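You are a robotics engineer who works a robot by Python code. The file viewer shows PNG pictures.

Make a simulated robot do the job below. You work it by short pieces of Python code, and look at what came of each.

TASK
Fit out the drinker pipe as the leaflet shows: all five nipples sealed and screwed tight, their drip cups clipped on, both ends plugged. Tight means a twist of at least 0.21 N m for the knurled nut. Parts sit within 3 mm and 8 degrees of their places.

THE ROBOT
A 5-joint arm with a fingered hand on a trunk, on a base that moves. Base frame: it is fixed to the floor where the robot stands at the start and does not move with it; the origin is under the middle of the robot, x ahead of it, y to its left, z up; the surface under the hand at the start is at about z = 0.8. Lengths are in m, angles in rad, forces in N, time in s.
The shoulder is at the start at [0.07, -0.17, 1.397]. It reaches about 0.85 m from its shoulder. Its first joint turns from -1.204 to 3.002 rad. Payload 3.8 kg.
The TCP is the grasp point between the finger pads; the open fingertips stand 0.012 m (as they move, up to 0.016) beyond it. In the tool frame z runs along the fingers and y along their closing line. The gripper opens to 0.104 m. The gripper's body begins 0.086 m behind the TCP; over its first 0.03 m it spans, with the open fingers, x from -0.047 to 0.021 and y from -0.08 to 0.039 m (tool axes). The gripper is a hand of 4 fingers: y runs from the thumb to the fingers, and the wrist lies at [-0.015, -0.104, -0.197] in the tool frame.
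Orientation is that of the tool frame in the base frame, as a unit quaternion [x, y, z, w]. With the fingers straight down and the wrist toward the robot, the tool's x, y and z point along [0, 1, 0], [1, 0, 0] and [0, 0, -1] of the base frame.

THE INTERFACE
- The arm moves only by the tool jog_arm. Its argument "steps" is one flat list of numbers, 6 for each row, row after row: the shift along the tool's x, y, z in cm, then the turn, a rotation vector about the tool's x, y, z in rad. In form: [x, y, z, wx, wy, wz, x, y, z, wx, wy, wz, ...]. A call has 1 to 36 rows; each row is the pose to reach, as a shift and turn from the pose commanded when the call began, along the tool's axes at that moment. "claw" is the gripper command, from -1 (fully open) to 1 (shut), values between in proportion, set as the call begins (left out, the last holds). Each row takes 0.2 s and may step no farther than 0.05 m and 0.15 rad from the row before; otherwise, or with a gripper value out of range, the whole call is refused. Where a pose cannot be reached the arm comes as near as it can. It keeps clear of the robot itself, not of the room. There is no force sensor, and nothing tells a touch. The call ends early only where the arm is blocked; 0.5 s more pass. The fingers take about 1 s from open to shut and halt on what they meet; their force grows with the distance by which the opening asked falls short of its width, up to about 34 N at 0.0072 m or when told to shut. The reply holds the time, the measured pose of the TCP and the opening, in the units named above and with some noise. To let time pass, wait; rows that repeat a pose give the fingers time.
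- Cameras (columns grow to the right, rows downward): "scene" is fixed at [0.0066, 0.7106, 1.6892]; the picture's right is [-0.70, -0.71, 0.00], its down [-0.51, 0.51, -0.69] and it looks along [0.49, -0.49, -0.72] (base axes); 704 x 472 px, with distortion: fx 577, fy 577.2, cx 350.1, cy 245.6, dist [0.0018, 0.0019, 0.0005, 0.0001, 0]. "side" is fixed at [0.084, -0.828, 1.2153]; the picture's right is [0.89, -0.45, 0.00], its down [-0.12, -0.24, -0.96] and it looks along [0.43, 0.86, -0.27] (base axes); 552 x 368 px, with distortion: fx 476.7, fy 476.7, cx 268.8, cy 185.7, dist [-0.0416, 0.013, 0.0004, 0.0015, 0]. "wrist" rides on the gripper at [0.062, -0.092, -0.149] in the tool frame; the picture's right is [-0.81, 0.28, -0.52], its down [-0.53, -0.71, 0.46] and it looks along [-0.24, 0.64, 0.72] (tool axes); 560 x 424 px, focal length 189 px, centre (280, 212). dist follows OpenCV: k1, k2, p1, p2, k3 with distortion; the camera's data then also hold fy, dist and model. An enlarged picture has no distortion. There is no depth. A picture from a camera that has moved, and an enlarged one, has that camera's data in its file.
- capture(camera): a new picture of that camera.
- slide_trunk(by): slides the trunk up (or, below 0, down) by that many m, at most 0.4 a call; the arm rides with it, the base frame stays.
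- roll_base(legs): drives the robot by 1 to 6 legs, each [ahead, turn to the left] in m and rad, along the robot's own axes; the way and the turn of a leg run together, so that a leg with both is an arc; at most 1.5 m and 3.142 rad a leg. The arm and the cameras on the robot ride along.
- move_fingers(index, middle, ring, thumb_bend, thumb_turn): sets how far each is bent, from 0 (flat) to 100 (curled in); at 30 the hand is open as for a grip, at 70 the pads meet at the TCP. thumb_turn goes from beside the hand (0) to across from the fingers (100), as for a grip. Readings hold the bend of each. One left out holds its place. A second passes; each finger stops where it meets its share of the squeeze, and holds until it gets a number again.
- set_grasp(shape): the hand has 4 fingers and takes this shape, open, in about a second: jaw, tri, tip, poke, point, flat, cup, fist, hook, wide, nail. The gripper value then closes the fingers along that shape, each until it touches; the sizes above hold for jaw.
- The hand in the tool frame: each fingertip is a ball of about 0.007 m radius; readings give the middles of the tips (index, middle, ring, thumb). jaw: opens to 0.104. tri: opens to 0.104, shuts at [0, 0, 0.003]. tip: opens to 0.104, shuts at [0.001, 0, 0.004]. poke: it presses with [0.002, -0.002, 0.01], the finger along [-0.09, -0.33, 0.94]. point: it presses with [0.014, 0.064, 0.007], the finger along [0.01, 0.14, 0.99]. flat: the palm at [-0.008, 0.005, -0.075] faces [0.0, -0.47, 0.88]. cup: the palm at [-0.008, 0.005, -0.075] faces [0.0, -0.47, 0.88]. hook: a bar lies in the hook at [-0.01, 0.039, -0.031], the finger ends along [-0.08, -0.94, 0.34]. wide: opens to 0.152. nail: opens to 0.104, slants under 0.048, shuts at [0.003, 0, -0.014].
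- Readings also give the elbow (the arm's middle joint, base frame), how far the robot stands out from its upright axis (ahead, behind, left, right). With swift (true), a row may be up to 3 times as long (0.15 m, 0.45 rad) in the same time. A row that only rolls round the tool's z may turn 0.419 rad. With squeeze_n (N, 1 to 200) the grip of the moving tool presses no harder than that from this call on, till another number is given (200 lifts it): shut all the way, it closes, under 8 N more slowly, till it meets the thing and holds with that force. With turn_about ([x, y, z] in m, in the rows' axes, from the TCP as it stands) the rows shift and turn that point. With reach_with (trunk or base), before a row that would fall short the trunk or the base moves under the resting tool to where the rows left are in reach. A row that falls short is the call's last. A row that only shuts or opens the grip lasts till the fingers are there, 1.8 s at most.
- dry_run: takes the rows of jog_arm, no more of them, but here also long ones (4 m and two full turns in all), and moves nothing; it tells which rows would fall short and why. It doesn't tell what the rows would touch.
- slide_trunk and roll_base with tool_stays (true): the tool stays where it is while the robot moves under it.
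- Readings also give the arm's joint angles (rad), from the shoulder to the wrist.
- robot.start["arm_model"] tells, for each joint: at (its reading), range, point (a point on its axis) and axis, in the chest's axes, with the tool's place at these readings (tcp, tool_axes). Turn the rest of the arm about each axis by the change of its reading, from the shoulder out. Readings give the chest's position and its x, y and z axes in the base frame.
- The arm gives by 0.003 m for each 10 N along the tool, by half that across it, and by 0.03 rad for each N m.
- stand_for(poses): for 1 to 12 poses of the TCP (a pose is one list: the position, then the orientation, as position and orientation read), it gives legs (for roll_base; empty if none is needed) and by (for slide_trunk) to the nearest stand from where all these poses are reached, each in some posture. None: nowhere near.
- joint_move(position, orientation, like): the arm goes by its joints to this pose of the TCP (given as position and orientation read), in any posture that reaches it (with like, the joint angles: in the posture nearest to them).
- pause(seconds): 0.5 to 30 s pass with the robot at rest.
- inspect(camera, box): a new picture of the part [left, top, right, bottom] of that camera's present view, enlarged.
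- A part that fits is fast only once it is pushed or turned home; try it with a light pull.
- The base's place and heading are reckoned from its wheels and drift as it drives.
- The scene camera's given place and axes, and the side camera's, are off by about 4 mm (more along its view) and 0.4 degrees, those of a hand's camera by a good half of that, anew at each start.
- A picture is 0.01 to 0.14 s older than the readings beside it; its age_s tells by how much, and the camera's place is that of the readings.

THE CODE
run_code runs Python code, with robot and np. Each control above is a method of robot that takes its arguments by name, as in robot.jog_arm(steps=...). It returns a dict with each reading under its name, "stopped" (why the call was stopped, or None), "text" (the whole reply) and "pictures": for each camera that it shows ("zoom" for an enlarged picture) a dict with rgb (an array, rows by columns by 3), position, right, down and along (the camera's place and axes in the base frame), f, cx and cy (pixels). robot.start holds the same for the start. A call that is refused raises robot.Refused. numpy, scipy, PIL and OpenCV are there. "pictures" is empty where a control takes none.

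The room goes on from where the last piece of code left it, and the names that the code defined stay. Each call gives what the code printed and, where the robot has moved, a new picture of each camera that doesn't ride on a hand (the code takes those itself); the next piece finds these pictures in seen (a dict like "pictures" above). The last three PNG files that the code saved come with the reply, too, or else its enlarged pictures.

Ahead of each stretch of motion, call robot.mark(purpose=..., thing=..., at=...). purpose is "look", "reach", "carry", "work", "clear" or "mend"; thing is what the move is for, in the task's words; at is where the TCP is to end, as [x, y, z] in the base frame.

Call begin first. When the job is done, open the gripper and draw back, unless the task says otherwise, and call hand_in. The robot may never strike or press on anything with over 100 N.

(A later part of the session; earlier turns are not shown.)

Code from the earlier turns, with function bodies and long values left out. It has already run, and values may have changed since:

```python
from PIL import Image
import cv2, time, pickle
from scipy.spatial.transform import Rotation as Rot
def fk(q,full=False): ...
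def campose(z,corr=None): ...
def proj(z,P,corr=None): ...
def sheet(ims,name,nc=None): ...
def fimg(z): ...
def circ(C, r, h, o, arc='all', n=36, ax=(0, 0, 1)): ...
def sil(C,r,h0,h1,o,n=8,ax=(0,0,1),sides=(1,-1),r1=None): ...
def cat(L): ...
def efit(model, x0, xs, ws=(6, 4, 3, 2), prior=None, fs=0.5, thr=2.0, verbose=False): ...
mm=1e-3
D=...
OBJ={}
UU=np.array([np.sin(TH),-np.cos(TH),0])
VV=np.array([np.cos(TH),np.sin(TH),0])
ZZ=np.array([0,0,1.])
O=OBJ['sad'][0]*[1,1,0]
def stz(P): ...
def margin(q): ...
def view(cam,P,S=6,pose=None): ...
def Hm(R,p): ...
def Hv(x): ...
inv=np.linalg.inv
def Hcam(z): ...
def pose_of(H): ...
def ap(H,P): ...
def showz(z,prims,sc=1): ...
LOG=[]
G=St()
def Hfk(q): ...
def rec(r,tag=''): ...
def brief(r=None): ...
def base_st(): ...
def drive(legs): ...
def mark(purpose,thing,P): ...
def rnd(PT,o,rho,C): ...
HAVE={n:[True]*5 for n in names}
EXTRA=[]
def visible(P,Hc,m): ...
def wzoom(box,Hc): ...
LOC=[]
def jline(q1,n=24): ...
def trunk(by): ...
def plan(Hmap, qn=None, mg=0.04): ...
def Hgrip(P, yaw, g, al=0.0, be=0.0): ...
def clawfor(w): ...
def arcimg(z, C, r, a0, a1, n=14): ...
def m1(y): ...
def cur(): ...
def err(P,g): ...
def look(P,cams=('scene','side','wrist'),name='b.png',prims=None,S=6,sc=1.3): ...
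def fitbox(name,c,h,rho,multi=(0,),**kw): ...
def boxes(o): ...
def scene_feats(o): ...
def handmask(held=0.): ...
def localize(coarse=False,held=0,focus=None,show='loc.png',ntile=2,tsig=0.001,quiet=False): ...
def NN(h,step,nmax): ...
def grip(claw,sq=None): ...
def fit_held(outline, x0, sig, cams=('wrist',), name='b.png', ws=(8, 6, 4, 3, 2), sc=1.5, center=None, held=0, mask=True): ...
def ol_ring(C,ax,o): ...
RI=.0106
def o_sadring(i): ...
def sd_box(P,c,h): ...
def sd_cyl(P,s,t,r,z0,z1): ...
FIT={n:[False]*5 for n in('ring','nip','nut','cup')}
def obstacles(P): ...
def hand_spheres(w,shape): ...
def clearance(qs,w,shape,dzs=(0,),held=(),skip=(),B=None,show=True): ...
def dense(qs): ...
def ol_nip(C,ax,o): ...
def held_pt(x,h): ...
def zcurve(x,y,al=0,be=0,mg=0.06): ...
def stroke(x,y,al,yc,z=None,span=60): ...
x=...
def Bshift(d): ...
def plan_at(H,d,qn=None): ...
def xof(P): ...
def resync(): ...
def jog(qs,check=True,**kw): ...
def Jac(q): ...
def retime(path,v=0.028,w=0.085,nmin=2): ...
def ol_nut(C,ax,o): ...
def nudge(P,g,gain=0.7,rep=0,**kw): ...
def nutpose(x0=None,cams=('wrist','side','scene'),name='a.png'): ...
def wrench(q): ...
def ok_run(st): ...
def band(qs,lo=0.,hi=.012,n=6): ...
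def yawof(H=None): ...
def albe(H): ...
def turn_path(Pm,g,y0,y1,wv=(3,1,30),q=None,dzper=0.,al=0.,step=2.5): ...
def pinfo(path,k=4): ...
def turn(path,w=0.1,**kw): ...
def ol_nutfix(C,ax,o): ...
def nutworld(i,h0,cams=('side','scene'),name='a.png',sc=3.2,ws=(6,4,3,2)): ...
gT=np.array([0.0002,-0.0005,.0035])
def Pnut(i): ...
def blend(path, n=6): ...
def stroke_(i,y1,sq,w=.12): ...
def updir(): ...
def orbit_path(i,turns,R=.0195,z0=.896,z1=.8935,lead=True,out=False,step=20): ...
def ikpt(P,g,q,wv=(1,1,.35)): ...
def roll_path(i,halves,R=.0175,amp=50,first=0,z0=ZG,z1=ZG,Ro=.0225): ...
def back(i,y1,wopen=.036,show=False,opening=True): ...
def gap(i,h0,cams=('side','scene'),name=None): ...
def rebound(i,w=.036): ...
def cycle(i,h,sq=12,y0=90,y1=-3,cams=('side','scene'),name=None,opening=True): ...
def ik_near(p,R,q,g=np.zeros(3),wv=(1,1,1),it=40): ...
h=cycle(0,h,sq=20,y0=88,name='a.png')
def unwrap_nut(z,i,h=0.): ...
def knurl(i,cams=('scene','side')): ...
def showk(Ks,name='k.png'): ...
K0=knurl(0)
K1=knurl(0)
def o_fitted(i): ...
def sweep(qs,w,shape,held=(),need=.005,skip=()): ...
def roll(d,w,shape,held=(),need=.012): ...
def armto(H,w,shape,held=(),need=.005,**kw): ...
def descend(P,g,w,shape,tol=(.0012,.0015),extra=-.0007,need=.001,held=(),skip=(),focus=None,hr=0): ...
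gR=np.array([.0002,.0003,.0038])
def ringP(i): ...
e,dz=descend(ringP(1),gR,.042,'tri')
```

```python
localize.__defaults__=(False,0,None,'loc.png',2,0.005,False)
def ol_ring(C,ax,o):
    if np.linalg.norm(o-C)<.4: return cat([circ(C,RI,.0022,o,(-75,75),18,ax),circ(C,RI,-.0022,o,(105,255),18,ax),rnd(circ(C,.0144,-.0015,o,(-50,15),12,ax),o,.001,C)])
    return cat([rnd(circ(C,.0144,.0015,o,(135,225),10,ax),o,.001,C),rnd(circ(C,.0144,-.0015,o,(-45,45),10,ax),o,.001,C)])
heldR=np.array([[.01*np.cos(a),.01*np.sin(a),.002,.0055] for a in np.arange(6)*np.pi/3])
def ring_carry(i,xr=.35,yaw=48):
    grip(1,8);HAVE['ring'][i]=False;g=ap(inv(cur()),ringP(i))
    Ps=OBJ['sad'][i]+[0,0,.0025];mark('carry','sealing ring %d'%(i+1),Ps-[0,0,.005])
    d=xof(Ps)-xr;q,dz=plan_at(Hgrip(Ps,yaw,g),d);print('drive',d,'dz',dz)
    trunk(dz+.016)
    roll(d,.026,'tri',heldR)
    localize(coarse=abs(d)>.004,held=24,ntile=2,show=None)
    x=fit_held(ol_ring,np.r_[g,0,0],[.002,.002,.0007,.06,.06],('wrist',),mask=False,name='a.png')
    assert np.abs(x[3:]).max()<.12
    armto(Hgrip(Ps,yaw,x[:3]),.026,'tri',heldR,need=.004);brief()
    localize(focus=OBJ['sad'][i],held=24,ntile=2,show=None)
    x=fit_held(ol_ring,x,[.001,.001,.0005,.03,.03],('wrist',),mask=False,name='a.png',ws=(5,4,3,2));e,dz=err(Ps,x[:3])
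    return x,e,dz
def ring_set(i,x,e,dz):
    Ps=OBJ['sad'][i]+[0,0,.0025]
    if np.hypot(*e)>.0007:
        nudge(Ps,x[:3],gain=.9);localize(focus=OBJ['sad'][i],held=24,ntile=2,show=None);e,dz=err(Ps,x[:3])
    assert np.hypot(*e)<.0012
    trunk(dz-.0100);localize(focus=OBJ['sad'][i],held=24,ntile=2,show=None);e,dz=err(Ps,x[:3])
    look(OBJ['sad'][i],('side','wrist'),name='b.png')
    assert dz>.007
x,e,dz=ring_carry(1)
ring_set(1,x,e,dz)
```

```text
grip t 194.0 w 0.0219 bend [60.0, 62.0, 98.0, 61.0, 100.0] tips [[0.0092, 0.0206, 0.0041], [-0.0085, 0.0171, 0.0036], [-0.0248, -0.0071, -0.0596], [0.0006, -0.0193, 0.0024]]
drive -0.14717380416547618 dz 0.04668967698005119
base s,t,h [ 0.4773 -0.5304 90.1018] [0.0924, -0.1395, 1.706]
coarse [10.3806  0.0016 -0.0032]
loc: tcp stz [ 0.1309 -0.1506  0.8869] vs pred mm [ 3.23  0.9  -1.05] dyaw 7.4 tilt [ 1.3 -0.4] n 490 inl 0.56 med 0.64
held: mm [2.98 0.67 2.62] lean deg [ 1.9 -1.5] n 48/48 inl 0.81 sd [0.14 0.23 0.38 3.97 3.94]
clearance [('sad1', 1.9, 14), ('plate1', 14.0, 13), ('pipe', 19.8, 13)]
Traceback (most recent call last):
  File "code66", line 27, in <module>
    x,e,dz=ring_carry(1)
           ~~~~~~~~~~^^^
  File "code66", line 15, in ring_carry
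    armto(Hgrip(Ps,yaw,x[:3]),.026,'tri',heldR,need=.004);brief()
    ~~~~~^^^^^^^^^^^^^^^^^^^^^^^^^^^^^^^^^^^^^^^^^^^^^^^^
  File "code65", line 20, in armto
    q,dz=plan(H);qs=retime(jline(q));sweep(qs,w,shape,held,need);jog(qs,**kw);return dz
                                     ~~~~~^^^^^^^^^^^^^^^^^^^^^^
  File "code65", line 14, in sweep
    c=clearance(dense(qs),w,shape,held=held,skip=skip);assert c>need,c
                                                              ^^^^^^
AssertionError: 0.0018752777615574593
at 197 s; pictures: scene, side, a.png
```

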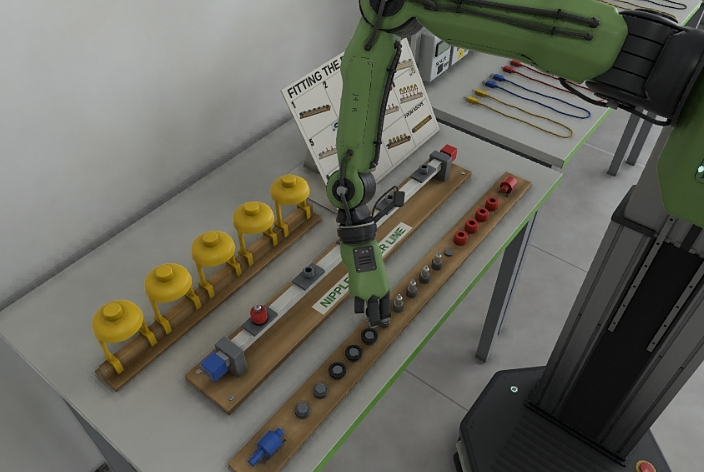

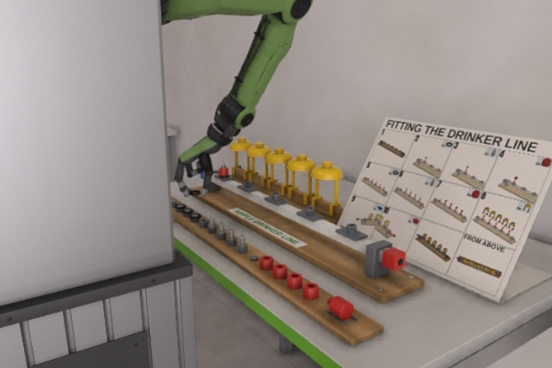

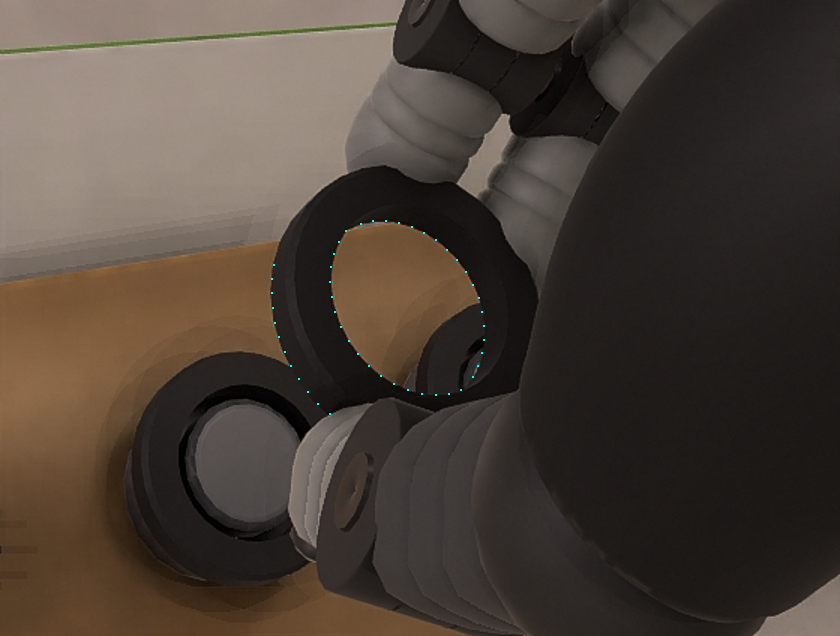

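```python
localize(coarse=True,held=24,ntile=3,show='a.png');localize(held=24,ntile=3,show='b.png');print(base_st())
def arch(q1,h,n=24,skew=1.):
    out=[G.q];qs=jline(q1,n);up=G.B[:3,:3].T@ZZ
    for k in range(1,n-1):
        p,R=fk(qs[k]);f=(k/(n-1))**skew;q,er,ep=ik_near(p+up*h*np.sin(np.pi*f),R,qs[k],wv=(1,1,.3));assert ep<3e-4 and margin(q)>.02;out.append(q)
    return out+[q1]
def armto(H,w,shape,held=(),need=.005,want=.010,qn=None,**kw):
    q,dz=plan(H,qn);cend=min(clearance([q],w,shape,held=held,show=False),clearance([G.q],w,shape,held=held,show=False))
    for h in(0,.008,.016,.024,.034):
        qs=retime(arch(q,h) if h else jline(q));c=clearance(dense(qs),w,shape,held=held,show=False)
        if c>min(want,cend-.0005): break
    print('arch',h,'rows',len(qs),'clear %.1f'%(c/mm),'max tilt %.1f'%max(np.hypot(*albe(G.B@Hfk(a))) for a in qs));assert c>need
    jog(qs,**kw);return dz
```

```text
coarse [10.5306  0.0008 -0.0008]
loc: tcp stz [ 0.1315 -0.1504  0.8869] vs pred mm [0.63 0.21 0.04] dyaw 2.4 tilt [ 2.3 -2.3] n 610 inl 0.56 med 0.70
loc: tcp stz [ 0.1315 -0.1504  0.8869] vs pred mm [-0.02 -0.    0.  ] dyaw -0.0 tilt [ 2. -2.] n 603 inl 0.56 med 0.69
[ 0.4861 -0.5252 90.6608]
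at 197 s; pictures: a.png, b.png
```

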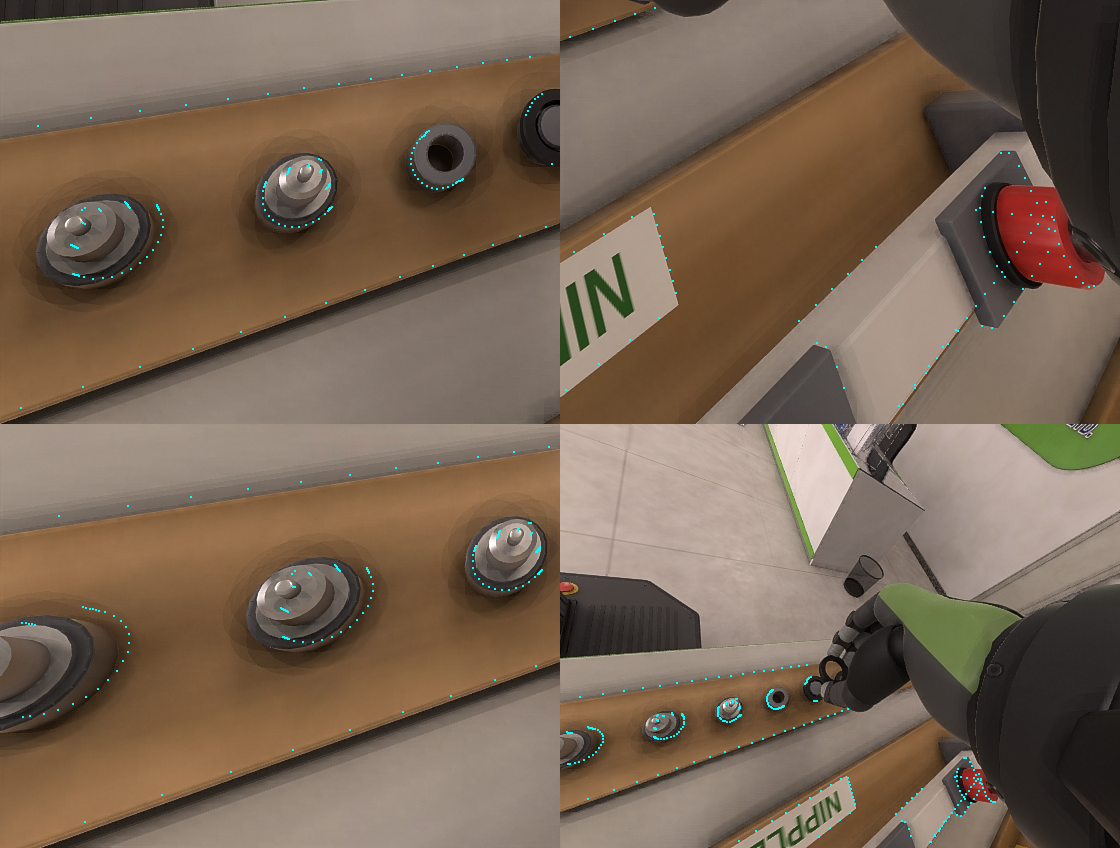

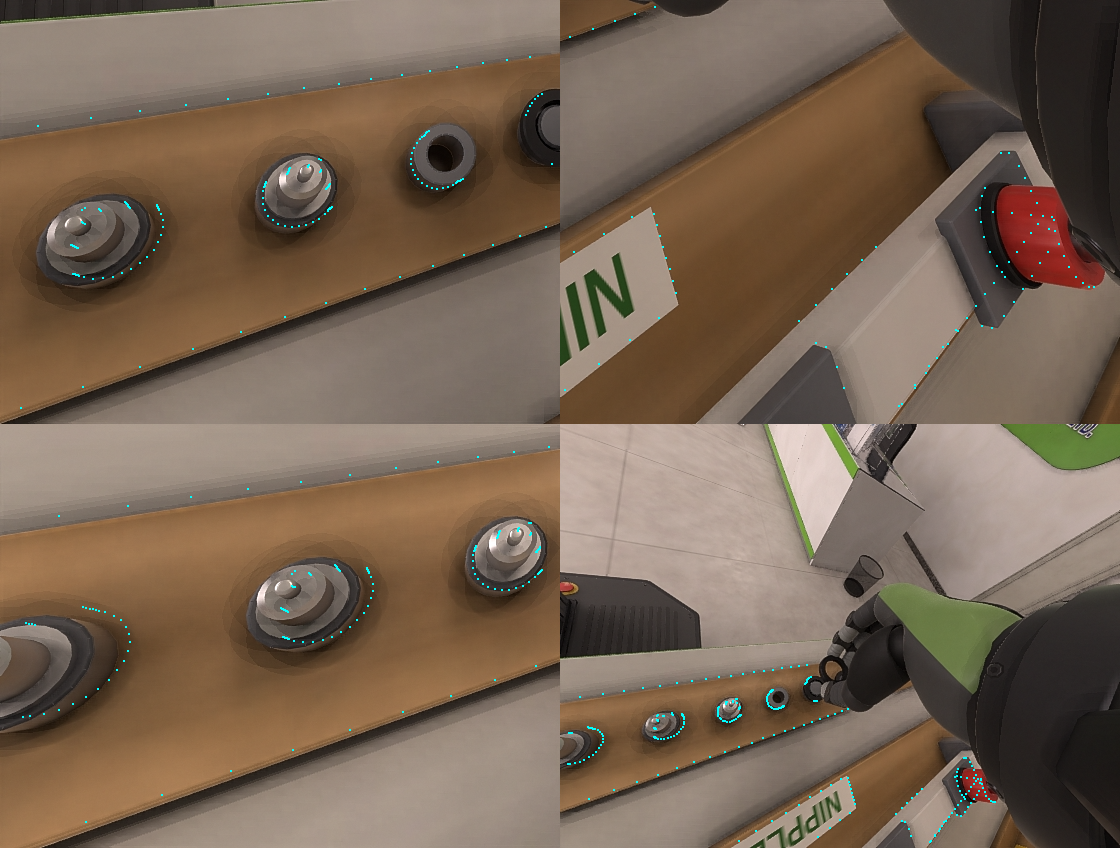

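```python
def localize(coarse=False,held=0,focus=None,show='loc.png',ntile=2,tsig=0.005,quiet=False):
    Hc=G.B@Hfk(G.q)@G.X;m=handmask(held);Hp=Hc.copy()
    w=robot.capture(camera='wrist')['pictures']['wrist'];w['cam']='wrist';w['blur']=0.6;G.w=w
    Fi=inv(Hfk(G.q)@G.X)
    def vis(Hc):
        P,T=scene_feats(Hc[:3,3]);ok,uv=visible(P,Hc,m);return P[ok],T[ok],uv[ok]
    def fit(Zs,Hc,ws):
        P,T,_=vis(Hc);L=[]
        for z in Zs:
            z['Rw'],z['pw']=pose_of(Hc);u=proj(z,P);k=(u[:,0]>4)&(u[:,0]<556)&(u[:,1]>4)&(u[:,1]<420)
            if k.any(): L.append((z,P[k],T[k]))
        def m1(y):
            ps=pose_of(Hc@Hv(y))
            for z in Zs: z['Rw'],z['pw']=ps
            return L,None
        y,inf=efit(m1,np.zeros(6),mm,ws=ws,prior=lambda y:np.r_[y[:3]/0.01,y[3:]/0.004,(Hc@Hv(y)@Fi)[:2,2]/(tsig/3)]);m1(y);return Hc@Hv(y),inf,L
    def Hpl(a,b,th,H):
        c=(H@inv(G.X))[:3,3];R=Rot.from_euler('z',th).as_matrix();return Hm(R,c-R@c+[a,b,0])@H
    def search(Hc,rad):
        P,T,_=vis(Hc);I=cv2.GaussianBlur(fimg(w),(0,0),0.5);gx=cv2.Sobel(I,cv2.CV_32F,1,0)/8;gy=cv2.Sobel(I,cv2.CV_32F,0,1)/8;w['Rw'],w['pw']=pose_of(Hc)
        t=proj(w,P+1e-4*T)-proj(w,P);t/=np.linalg.norm(t,axis=1)[:,None];S=[]
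        for th in np.arange(-.018,.0181,.006):
            for a in np.arange(-rad,rad+1e-4,.001):
                for b in np.arange(-rad,rad+1e-4,.001):
                    w['Rw'],w['pw']=pose_of(Hpl(a,b,th,Hc));u=np.clip(np.round(proj(w,P)),0,[559,423]).astype(int)
                    S.append((np.minimum(np.linalg.norm(-gx[u[:,1],u[:,0]]*t[:,1:2]+gy[u[:,1],u[:,0]]*t[:,0:1],axis=1),12).mean(),a,b,th))
        S.sort(reverse=True);out=[]
        for s in S:
            if all(max(abs(s[1]-o[1]),abs(s[2]-o[2]))>.0015 or abs(s[3]-o[3])>.008 for o in out): out.append(s)
            if len(out)==4: break
        return [Hpl(s[1],s[2],s[3],Hc) for s in out]
    cands=search(Hc,.010) if coarse else [Hc]
    Hc=fit([w],cands[0],(3,2.5,2))[0]
    P,T,uv=vis(Hc);wt=1/(np.linalg.norm(P-Hc[:3,3],axis=1));Zs=[]
    if focus is not None: Zs.append(view('wrist',focus,5,pose_of(Hc)))
    bw,bh=560/3,424/3
    for k in range(ntile):
        best=(0,)
        for x0 in np.linspace(0,560-bw,17):
            for y0 in np.linspace(0,424-bh,15):
                k_=(uv[:,0]>x0+3)&(uv[:,0]<x0+bw-3)&(uv[:,1]>y0+3)&(uv[:,1]<y0+bh-3)
                if wt[k_].sum()>best[0]: best=(wt[k_].sum(),x0,y0,k_)
        if best[0]==0: break
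        wt=wt*~best[3];Zs.append(wzoom([best[1],best[2],best[1]+bw,best[2]+bh],Hc))
    R_=[fit(Zs+[w],Hc,(5,3,2,2))]
    if R_[0][1]['inl']<.72 or coarse:
        if not coarse: cands=search(Hp,.005)
        R_+=[fit(Zs+[w],c,(6,4,3,2,2)) for c in cands]
    Hc,inf,L=max(R_,key=lambda r:r[1]['inl']*r[1]['n']);G.Zs=Zs;G.inf=inf
    for z in Zs+[w]: z['Rw'],z['pw']=pose_of(Hc)
    if show: sheet([showz(z,[P]) for z,P,T in L],show,2)
    assert inf['inl']>.66,('poor fit',inf['inl'])
    Ht=Hc@inv(G.X);pred=G.B@Hfk(G.q);G.Hc=Hc;G.Ht=Ht;G.B=Ht@inv(Hfk(G.q));d=Ht[:3,3]-pred[:3,3];G.dloc=d
    LOC.append(dict(q=G.q.copy(),cz=G.cz,Hc=Hc,last=LOG[-1][3],given=Hcam(w)))
    if not quiet: print('loc: tcp stz',stz(Ht[:3,3]),'vs pred mm',np.round([d@UU/mm,d@VV/mm,d[2]/mm],2),'dyaw %.1f tilt'%(Rot.from_matrix(Ht[:3,:3]@pred[:3,:3].T).as_rotvec()[2]*1e3),np.round(G.B[:2,2]*1e3,1),'n %d inl %.2f med %.2f'%(inf['n'],inf['inl'],inf['med']))
    return Ht
t=time.time();localize(coarse=True,held=24,ntile=3,show='a.png');print(base_st(),time.time()-t)
```

```text
loc: tcp stz [ 0.1288 -0.1499  0.8871] vs pred mm [-2.74  0.48  0.17] dyaw -9.5 tilt [9.6 6.4] n 680 inl 0.75 med 0.45
[ 0.4766 -0.5244 90.1156] 7.8748414516448975
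at 197 s; pictures: a.png
```

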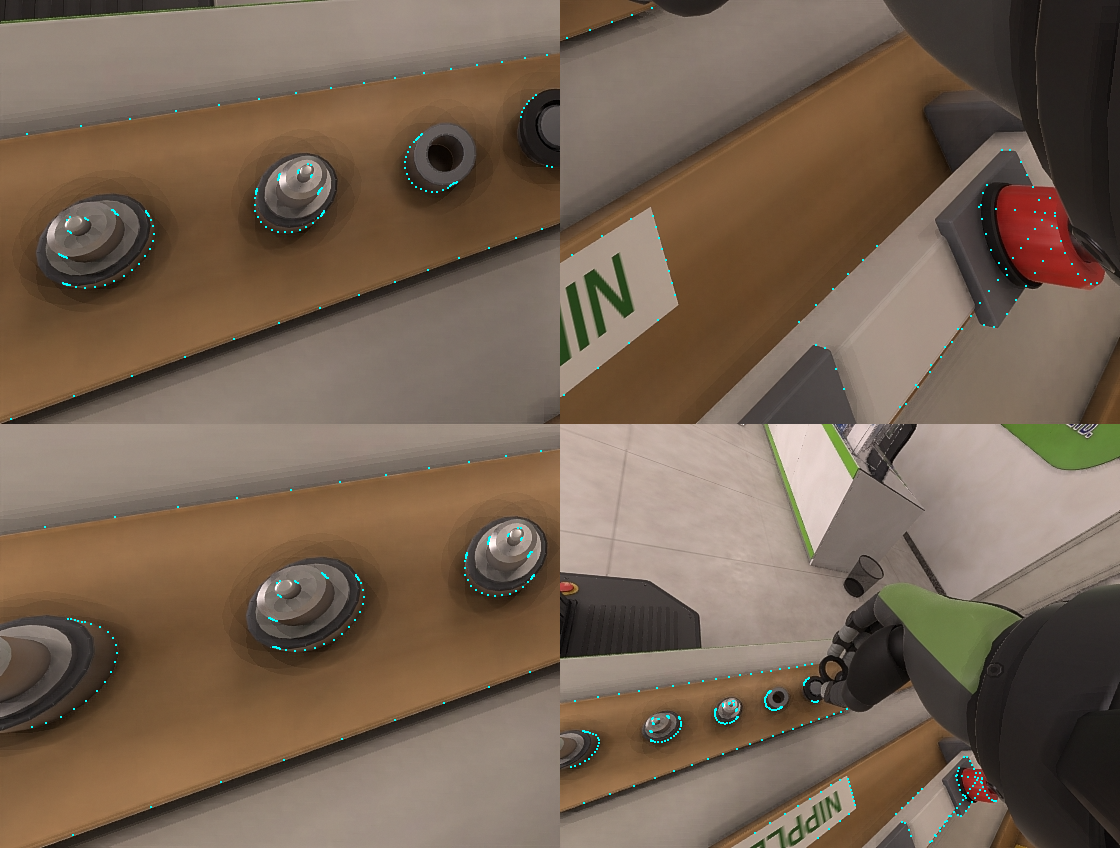

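```python
import inspect as _ins
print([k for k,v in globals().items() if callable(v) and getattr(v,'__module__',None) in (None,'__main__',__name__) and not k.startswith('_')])
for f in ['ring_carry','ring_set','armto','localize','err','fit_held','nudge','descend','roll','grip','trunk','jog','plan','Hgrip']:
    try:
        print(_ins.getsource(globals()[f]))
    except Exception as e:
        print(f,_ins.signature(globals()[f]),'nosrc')
brief()
```

```text
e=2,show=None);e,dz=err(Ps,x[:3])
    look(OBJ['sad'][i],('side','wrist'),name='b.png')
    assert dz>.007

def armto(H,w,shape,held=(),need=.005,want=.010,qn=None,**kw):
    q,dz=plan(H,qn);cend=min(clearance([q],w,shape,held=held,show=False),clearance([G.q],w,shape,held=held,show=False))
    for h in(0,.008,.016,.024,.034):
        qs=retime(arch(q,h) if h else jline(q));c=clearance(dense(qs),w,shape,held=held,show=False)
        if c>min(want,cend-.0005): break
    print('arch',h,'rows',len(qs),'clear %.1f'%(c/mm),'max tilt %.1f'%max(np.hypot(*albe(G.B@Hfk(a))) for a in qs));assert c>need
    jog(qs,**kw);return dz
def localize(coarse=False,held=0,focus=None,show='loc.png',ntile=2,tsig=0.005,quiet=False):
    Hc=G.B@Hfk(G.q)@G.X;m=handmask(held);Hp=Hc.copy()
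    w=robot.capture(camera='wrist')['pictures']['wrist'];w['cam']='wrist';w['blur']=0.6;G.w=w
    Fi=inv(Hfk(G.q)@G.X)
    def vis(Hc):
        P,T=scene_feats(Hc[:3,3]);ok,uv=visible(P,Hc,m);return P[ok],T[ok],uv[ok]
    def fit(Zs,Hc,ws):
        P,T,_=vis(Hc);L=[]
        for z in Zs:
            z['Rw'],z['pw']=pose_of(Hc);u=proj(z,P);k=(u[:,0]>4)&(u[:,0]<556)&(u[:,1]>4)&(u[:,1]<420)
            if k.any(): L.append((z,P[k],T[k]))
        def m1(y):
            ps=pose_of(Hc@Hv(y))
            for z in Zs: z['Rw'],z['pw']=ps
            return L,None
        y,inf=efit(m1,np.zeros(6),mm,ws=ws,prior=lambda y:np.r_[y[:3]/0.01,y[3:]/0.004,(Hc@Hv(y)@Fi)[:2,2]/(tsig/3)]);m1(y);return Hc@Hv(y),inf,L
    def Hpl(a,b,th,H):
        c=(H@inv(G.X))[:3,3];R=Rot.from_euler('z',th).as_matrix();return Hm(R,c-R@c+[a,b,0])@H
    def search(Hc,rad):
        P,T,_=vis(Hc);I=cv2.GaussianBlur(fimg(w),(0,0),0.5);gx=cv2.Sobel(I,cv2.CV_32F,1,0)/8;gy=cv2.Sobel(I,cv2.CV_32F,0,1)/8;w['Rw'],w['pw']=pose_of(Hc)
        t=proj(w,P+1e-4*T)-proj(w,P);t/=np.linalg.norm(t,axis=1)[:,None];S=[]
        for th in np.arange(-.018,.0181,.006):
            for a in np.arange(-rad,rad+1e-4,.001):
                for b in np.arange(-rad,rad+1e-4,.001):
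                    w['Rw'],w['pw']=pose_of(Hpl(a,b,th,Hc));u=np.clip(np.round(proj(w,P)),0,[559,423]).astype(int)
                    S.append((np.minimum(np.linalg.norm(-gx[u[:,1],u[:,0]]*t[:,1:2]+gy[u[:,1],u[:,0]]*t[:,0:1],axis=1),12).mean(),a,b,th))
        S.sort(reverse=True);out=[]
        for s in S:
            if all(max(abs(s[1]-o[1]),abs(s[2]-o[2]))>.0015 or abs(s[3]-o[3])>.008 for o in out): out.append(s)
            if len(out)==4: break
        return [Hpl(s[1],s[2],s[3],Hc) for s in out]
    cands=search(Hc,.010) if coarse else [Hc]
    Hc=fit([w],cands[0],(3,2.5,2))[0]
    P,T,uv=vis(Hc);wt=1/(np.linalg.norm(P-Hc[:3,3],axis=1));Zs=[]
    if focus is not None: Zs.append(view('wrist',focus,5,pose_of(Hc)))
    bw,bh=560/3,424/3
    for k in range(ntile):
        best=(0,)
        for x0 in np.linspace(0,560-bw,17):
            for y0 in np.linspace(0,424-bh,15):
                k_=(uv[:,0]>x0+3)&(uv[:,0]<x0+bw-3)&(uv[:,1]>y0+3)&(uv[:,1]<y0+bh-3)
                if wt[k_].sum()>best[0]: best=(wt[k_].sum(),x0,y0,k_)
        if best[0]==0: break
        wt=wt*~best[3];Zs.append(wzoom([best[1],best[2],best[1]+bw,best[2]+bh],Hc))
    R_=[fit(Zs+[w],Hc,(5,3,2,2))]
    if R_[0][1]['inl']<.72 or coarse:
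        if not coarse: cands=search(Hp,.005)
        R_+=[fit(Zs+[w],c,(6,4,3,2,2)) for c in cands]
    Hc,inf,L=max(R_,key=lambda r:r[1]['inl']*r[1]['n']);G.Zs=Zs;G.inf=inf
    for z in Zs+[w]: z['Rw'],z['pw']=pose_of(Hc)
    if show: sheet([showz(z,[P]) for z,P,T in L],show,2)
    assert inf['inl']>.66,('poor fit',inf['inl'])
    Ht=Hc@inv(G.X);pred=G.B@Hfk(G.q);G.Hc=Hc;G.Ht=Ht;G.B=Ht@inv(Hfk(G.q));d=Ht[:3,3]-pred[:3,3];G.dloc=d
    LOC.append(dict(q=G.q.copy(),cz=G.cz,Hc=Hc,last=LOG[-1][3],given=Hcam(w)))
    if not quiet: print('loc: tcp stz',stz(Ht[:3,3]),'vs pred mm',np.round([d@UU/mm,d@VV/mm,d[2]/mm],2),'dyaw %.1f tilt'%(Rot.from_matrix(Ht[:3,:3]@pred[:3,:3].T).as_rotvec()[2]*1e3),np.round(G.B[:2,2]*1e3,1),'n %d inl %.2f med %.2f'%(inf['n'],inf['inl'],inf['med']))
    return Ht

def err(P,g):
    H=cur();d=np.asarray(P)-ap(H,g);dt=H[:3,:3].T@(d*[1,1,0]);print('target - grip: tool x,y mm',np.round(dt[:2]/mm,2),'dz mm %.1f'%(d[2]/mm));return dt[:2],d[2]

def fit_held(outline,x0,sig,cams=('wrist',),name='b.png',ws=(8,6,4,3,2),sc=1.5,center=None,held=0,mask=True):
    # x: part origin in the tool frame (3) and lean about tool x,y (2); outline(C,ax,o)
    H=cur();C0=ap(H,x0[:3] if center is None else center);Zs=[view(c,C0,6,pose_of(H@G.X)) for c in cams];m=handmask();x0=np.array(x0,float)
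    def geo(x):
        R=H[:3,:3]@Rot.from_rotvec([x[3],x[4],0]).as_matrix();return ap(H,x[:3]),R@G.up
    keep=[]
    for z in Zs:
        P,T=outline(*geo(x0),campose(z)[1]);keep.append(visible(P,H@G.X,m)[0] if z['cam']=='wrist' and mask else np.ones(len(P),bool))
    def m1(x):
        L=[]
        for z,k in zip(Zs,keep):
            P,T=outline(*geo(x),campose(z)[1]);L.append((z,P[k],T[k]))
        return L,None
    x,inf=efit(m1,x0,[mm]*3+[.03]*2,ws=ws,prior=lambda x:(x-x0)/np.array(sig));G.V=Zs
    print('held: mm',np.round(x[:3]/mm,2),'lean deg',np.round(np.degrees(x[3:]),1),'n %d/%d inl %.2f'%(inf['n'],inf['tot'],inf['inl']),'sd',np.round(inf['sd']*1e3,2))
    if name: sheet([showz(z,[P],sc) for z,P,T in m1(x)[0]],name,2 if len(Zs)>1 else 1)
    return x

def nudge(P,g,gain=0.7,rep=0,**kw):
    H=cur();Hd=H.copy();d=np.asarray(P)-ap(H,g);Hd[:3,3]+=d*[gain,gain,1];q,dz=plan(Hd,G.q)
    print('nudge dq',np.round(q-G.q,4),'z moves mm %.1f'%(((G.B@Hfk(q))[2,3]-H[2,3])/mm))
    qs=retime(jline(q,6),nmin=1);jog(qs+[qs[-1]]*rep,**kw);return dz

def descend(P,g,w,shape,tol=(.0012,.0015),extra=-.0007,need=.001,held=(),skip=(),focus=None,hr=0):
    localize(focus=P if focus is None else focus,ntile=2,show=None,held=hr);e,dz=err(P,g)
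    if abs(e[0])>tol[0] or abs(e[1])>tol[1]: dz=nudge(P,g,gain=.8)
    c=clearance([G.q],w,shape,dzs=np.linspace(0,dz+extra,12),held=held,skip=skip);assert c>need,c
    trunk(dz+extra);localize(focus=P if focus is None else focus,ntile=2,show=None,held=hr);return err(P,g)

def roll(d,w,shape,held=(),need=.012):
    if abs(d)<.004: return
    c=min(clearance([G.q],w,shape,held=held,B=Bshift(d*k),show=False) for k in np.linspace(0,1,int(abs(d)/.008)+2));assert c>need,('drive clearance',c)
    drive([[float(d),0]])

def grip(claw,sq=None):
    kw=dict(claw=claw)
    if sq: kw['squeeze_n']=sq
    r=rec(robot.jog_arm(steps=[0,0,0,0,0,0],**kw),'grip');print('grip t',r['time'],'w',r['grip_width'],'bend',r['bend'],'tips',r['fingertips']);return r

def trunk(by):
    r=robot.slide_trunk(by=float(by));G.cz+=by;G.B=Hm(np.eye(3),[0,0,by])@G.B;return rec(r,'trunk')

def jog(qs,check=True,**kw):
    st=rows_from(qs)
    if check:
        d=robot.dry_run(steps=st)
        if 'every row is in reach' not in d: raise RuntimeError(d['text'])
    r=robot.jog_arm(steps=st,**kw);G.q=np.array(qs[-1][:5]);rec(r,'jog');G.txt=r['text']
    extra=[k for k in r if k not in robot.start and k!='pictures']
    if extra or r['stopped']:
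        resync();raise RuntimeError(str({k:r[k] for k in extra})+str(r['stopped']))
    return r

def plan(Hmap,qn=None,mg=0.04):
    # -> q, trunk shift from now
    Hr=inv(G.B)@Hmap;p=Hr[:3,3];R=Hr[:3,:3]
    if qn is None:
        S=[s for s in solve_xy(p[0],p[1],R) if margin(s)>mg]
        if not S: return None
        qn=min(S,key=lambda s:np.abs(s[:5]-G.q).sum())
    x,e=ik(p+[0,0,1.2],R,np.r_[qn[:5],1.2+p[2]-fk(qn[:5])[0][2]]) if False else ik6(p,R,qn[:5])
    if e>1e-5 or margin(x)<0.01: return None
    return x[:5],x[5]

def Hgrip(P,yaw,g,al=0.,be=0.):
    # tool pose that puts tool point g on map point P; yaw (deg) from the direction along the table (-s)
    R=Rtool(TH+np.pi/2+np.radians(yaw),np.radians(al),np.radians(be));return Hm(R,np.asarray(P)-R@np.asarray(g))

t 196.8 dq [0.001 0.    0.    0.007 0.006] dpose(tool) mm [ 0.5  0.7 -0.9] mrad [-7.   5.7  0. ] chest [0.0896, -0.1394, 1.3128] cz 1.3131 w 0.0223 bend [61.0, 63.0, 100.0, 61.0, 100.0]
at 197 s; pictures: none, as the robot has not moved
```

```python
x=fit_held(ol_ring,np.r_[.003,.0007,.0028,0,0],[.002,.002,.0007,.06,.06],('wrist',),mask=False,name='a.png')
Ps=OBJ['sad'][1]+[0,0,.0025];print(xof(Ps),base_st())
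dz=armto(Hgrip(Ps,48,x[:3]),.026,'tri',heldR,need=.004);print(dz);brief()
localize(focus=OBJ['sad'][1],held=24,ntile=2,show=None)
x=fit_held(ol_ring,x,[.001,.001,.0005,.03,.03],('wrist',),mask=False,name='a.png',ws=(5,4,3,2));e,dz=err(Ps,x[:3])
look(OBJ['sad'][1],('side','wrist'),name='b.png')
```

```text
held: mm [3.05 0.56 2.46] lean deg [ 2.  -1.6] n 48/48 inl 0.83 sd [0.15 0.24 0.4  4.11 4.11]
0.3476771820287555 [ 0.4766 -0.5244 90.1156]
arch 0.034 rows 10 clear 9.6 max tilt 5.4
-0.012625648849840635
t 199.8 dq [-0.001  0.001  0.005 -0.     0.008] dpose(tool) mm [ 0.4  1.5 -0.9] mrad [-3.1  8.7  0.6] chest [0.0889, -0.1422, 1.3135] cz 1.3131 w 0.022 bend [61.0, 63.0, 100.0, 61.0, 100.0]
loc: tcp stz [0.1308 0.0017 0.9101] vs pred mm [ 2.65 -0.78  1.98] dyaw -0.8 tilt [3.8 5. ] n 1187 inl 0.86 med 0.30
held: mm [3.12 0.5  2.36] lean deg [ 2.  -1.3] n 47/48 inl 0.81 sd [0.13 0.2  0.33 3.73 3.78]
target - grip: tool x,y mm [-2.55  1.27] dz mm -14.7
at 200 s; pictures: scene, side, a.png, b.png
```

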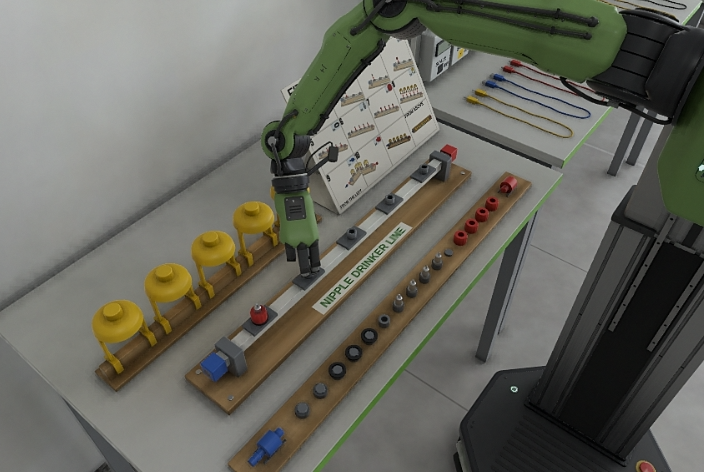

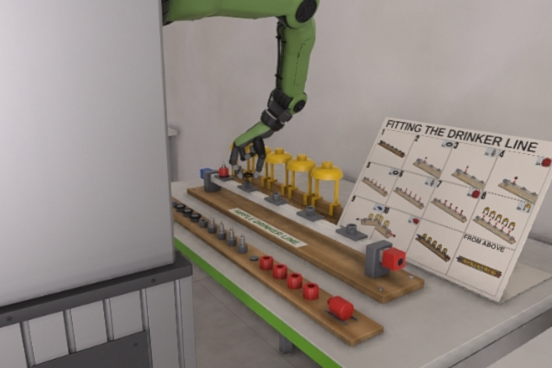

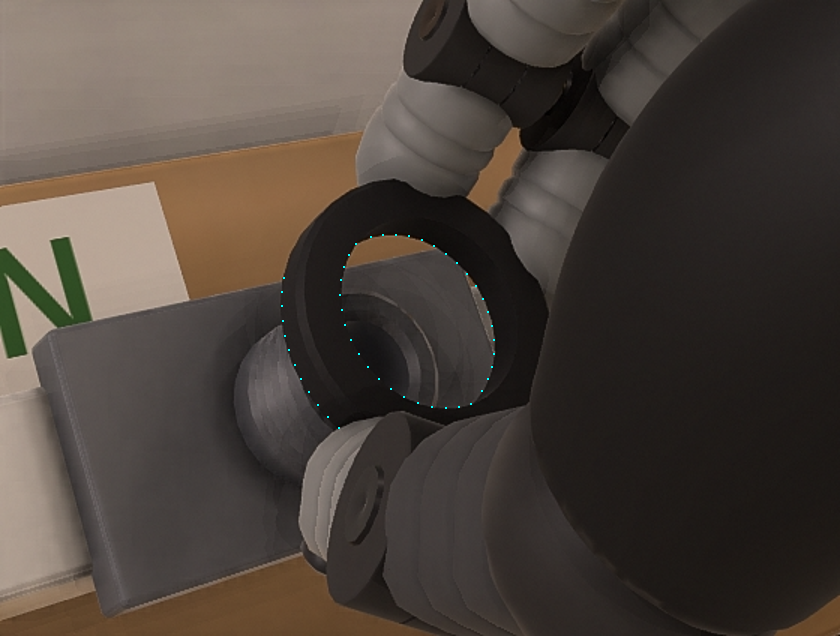

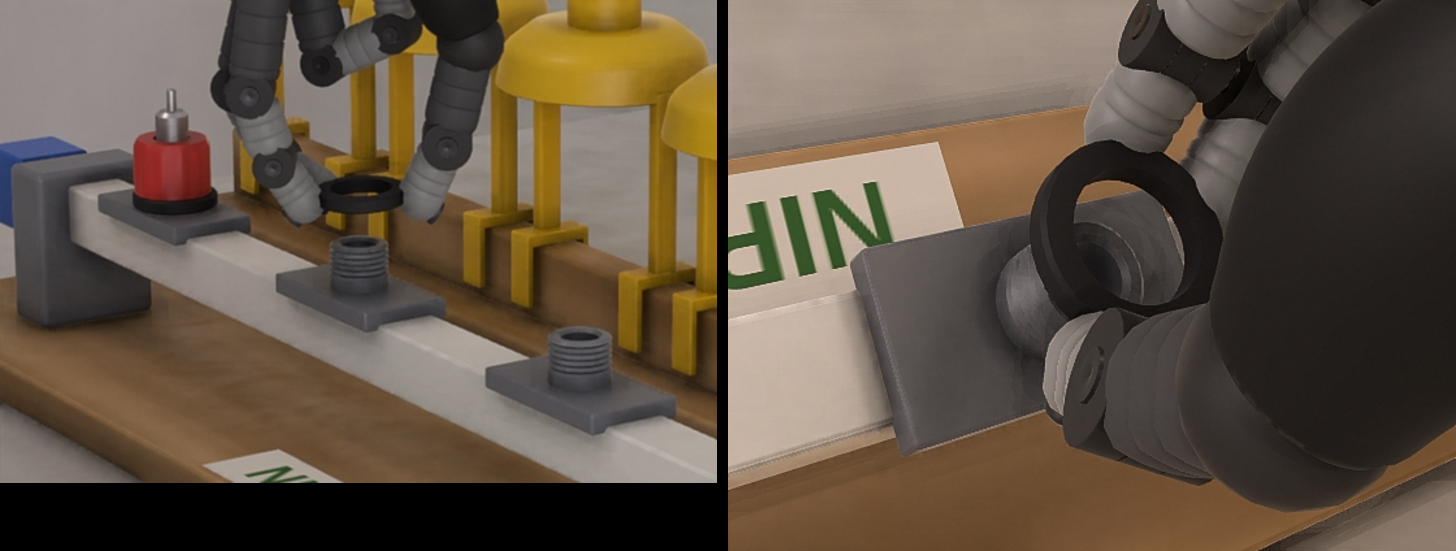

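```python
ring_set(1,x,e,dz);brief()
```

```text
nudge dq [ 0.0027  0.0053 -0.0043  0.0047  0.0059] z moves mm 2.3
loc: tcp stz [0.1287 0.0028 0.9121] vs pred mm [ 0.43  0.43 -0.33] dyaw -0.2 tilt [3.3 4.6] n 1205 inl 0.86 med 0.29
target - grip: tool x,y mm [-0.29  0.73] dz mm -16.7
loc: tcp stz [0.128  0.0024 0.8868] vs pred mm [-0.77 -0.42  1.39] dyaw 0.9 tilt [4.6 2.6] n 1067 inl 0.86 med 0.27
target - grip: tool x,y mm [ 0.  -0.1] dz mm 8.6
t 201.3 dq [0.001 0.002 0.002 0.004 0.007] dpose(tool) mm [ 0.6  1.  -0.1] mrad [-4.   6.6  0.6] chest [0.0901, -0.1424, 1.2874] cz 1.2864 w 0.0227 bend [61.0, 64.0, 100.0, 61.0, 100.0]
at 201 s; pictures: scene, side, b.png
```

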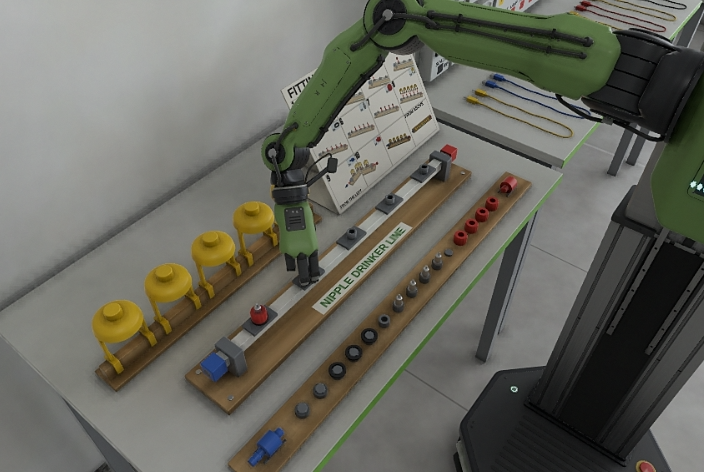

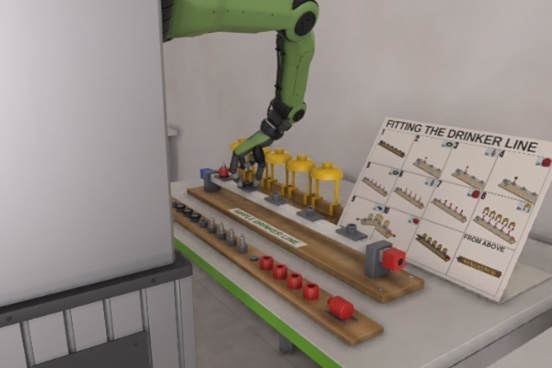

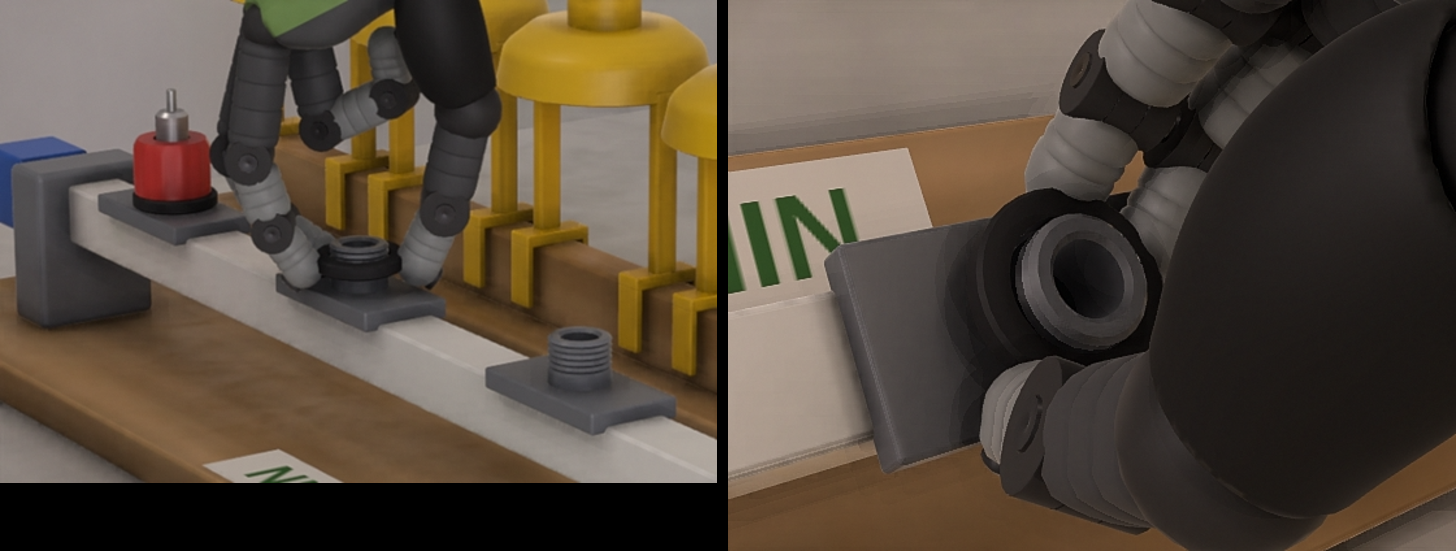

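```python
def clear_pts(qs,w,shape,held=(),skip=(),B=None):
    Hs=hand_spheres(w,shape)
    if len(held): Hs=np.vstack([Hs,held])
    BB=G.B if B is None else B;A=[]
    for q in qs:
        p,R,pts,_=fk(q,True);A.append(np.vstack([ap(BB@Hm(R,p),Hs[:,:3]),ap(BB,np.linspace(pts[3],pts[2],6)),ap(BB,np.linspace(pts[2],pts[1],6))]))
    r=np.r_[Hs[:,3],[.05]*6,[.06]*6];Pw=np.vstack(A);Pw=np.c_[(Pw-O)@UU,(Pw-O)@VV,Pw[:,2]]
    D={n:(d.reshape(len(qs),-1)-r).min(1) for n,d in obstacles(Pw).items() if n not in skip}
    N=list(D);M=np.array([D[n] for n in N]);return M.min(0),[N[j] for j in M.argmin(0)]
def bez(q1,a,b,c,n=30):
    out=[G.q];up=G.B[:3,:3].T@ZZ;q1=q1[:5]
    for u in np.linspace(0,1,n)[1:-1]:
        f=3*c*(1-u)*u*u+u**3;h=3*a*(1-u)**2*u+3*b*(1-u)*u*u;ql=G.q+(q1-G.q)*f;p,R=fk(ql)
        q,er,ep=ik_near(p+up*h,R,ql,wv=(1,1,.3))
        if ep>3e-4 or margin(q)<.02: return None
        out.append(q)
    return out+[q1]
def swing_plan(q,w,shape,held=(),want=.010,skip=(),near=.035):
    best=None;cands=[(0,0,1)]+sorted([(a,b,c) for a in(0,.015,.03,.045,.06,.08) for b in(0,.02,.04,.06) for c in(0,.4,1) if a+b>0],key=lambda k:k[0]+k[1]+.004*(1-k[2]))
    for a,b,c in cands:
        path=bez(q,a,b,c)
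        if path is None: continue
        qs=retime(path);D=dense(qs);cl,nm=clear_pts(D,w,shape,held,skip);P=np.array([fk(k)[0] for k in D])
        c0=clear_pts([G.q],w,shape,held,skip)[0][0];req=np.full(len(D),want)
        req=np.where(np.linalg.norm(P-fk(G.q)[0],axis=1)<near,np.minimum(req,c0-.0012),req);req=np.where(np.linalg.norm(P-P[-1],axis=1)<near,np.minimum(req,cl[-1]-.0012),req)
        sl=(cl-req).min()
        if best is None or sl>best[0]: best=(sl,(a,b,c),qs,cl.min(),nm[cl.argmin()],c0)
        if sl>=0: break
    sl,abc,qs,cm,nm,c0=best
    print('swing',abc,'rows',len(qs),'slack %.1f clear %.1f %s start %.1f'%(sl/mm,cm/mm,nm,c0/mm),'max tilt %.1f'%max(np.hypot(*albe(G.B@Hfk(k))) for k in qs))
    return qs,sl
def swing(H,w,shape,held=(),want=.010,skip=(),qn=None,**kw):
    q,dz=plan(H,qn);qs,sl=swing_plan(q,w,shape,held,want,skip);assert sl>-.002
    jog(qs,**kw);return dz
mark('clear','sealing ring 2',cur()[:3,3]+[0,0,.02])
grip(clawfor(.042));FIT['ring'][1]=True;HAVE['sad'][1]=False
look(OBJ['sad'][1]-[0,0,.008],('side','wrist'),name='b.png')
print(gR,xof(ringP(2)))
q,dz=plan(Hgrip(ringP(2),50,gR));print(q,dz);import time;t0=time.time();qs,sl=swing_plan(q,.042,'tri');print(time.time()-t0)
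```

```text
grip t 202.8 w 0.0442 bend [54.0, 52.0, 95.0, 54.0, 100.0] tips [[0.0086, 0.0279, 0.0044], [-0.0091, 0.0305, 0.0031], [-0.0247, -0.0072, -0.0564], [0.0, -0.0292, 0.003]]
[0.0002 0.0003 0.0038] 0.45046964027609804
[-0.85    2.0474  1.6821  0.4285  1.3513] -0.13108392375099315
swing (0.045, 0, 0.4) rows 10 slack 3.1 clear 1.6 plate1 start -0.3 max tilt 1.9
2.789313793182373
at 203 s; pictures: scene, side, b.png
```

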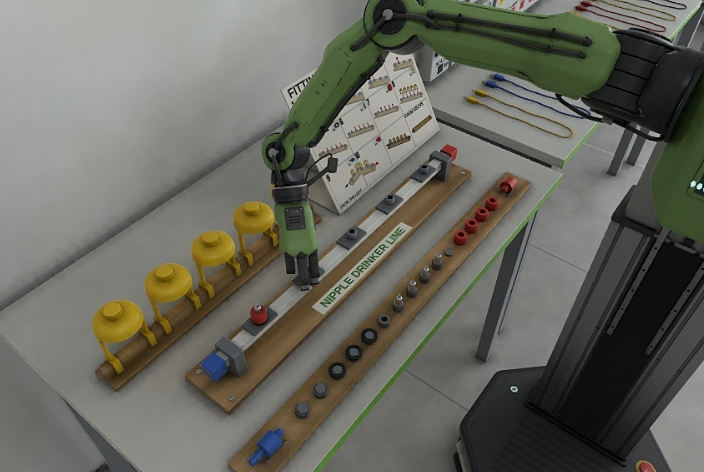

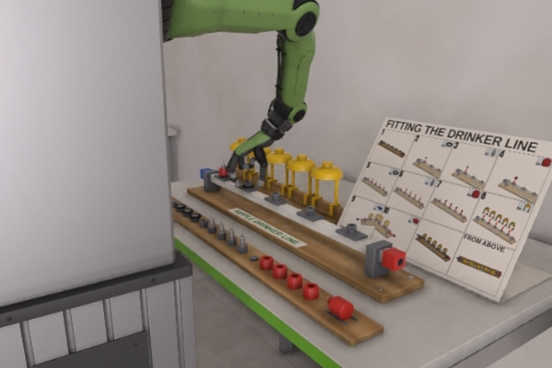

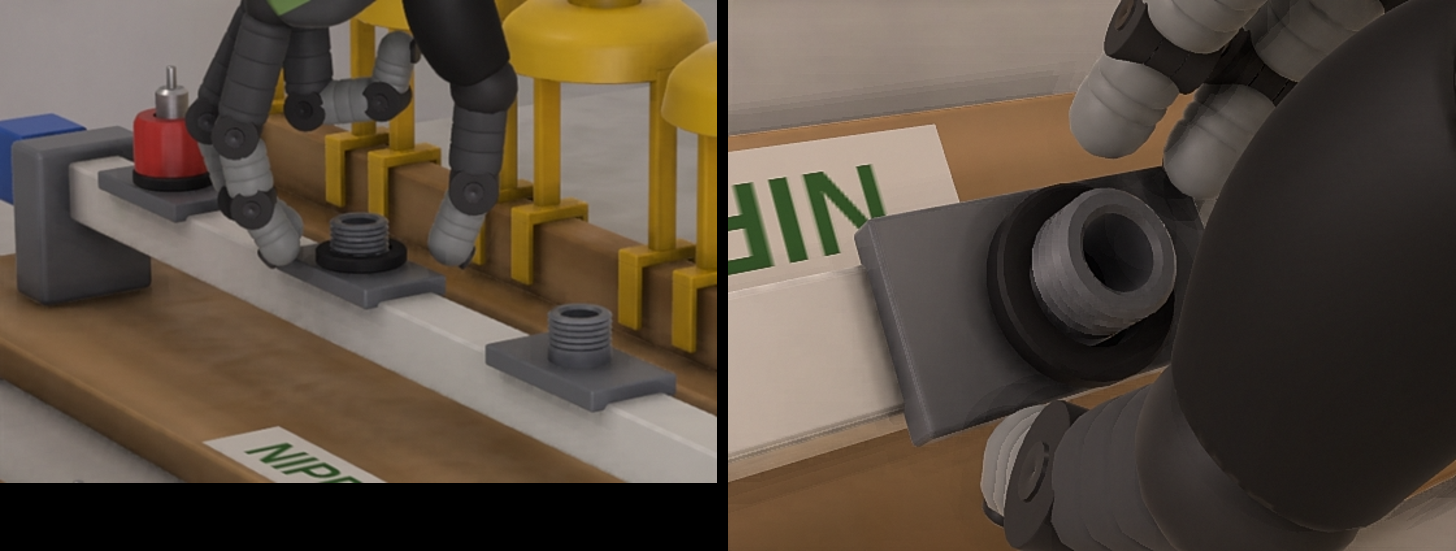

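```python
mark('reach','sealing ring 3',ringP(2)+[0,0,.004])
jog(qs);brief()
e,dz=descend(ringP(2),gR,.042,'tri',skip=('ring2',));brief()
look(ringP(2),('side','wrist'),name='b.png')
```

```text
t 205.2 dq [0.004 0.002 0.002 0.006 0.007] dpose(tool) mm [ 2.3  3.5 -1.2] mrad [-3.2  6.2  1.7] chest [0.0919, -0.1415, 1.2864] cz 1.2864 w 0.0424 bend [54.0, 53.0, 95.0, 54.0, 100.0]
loc: tcp stz [ 0.0299 -0.1492  0.9548] vs pred mm [ 0.04  0.12 -1.65] dyaw 1.4 tilt [6.1 3.4] n 954 inl 0.78 med 0.36
target - grip: tool x,y mm [0.04 0.11] dz mm -129.4
clearance [('tray0', 4.2, 0), ('ringT2', 5.7, 0), ('ringT1', 5.9, 0)]
loc: tcp stz [ 0.0297 -0.1493  0.8257] vs pred mm [-0.25 -0.04  1.04] dyaw -1.7 tilt [ 2.3 -0.1] n 558 inl 0.78 med 0.34
target - grip: tool x,y mm [ 0.22 -0.07] dz mm -0.3
t 207.3 dq [0.004 0.002 0.002 0.002 0.007] dpose(tool) mm [ 0.2  1.6 -0.9] mrad [-2.3  4.8  1.7] chest [0.0901, -0.143, 1.1565] cz 1.1563 w 0.0424 bend [54.0, 53.0, 95.0, 54.0, 100.0]
at 207 s; pictures: scene, side, b.png
```

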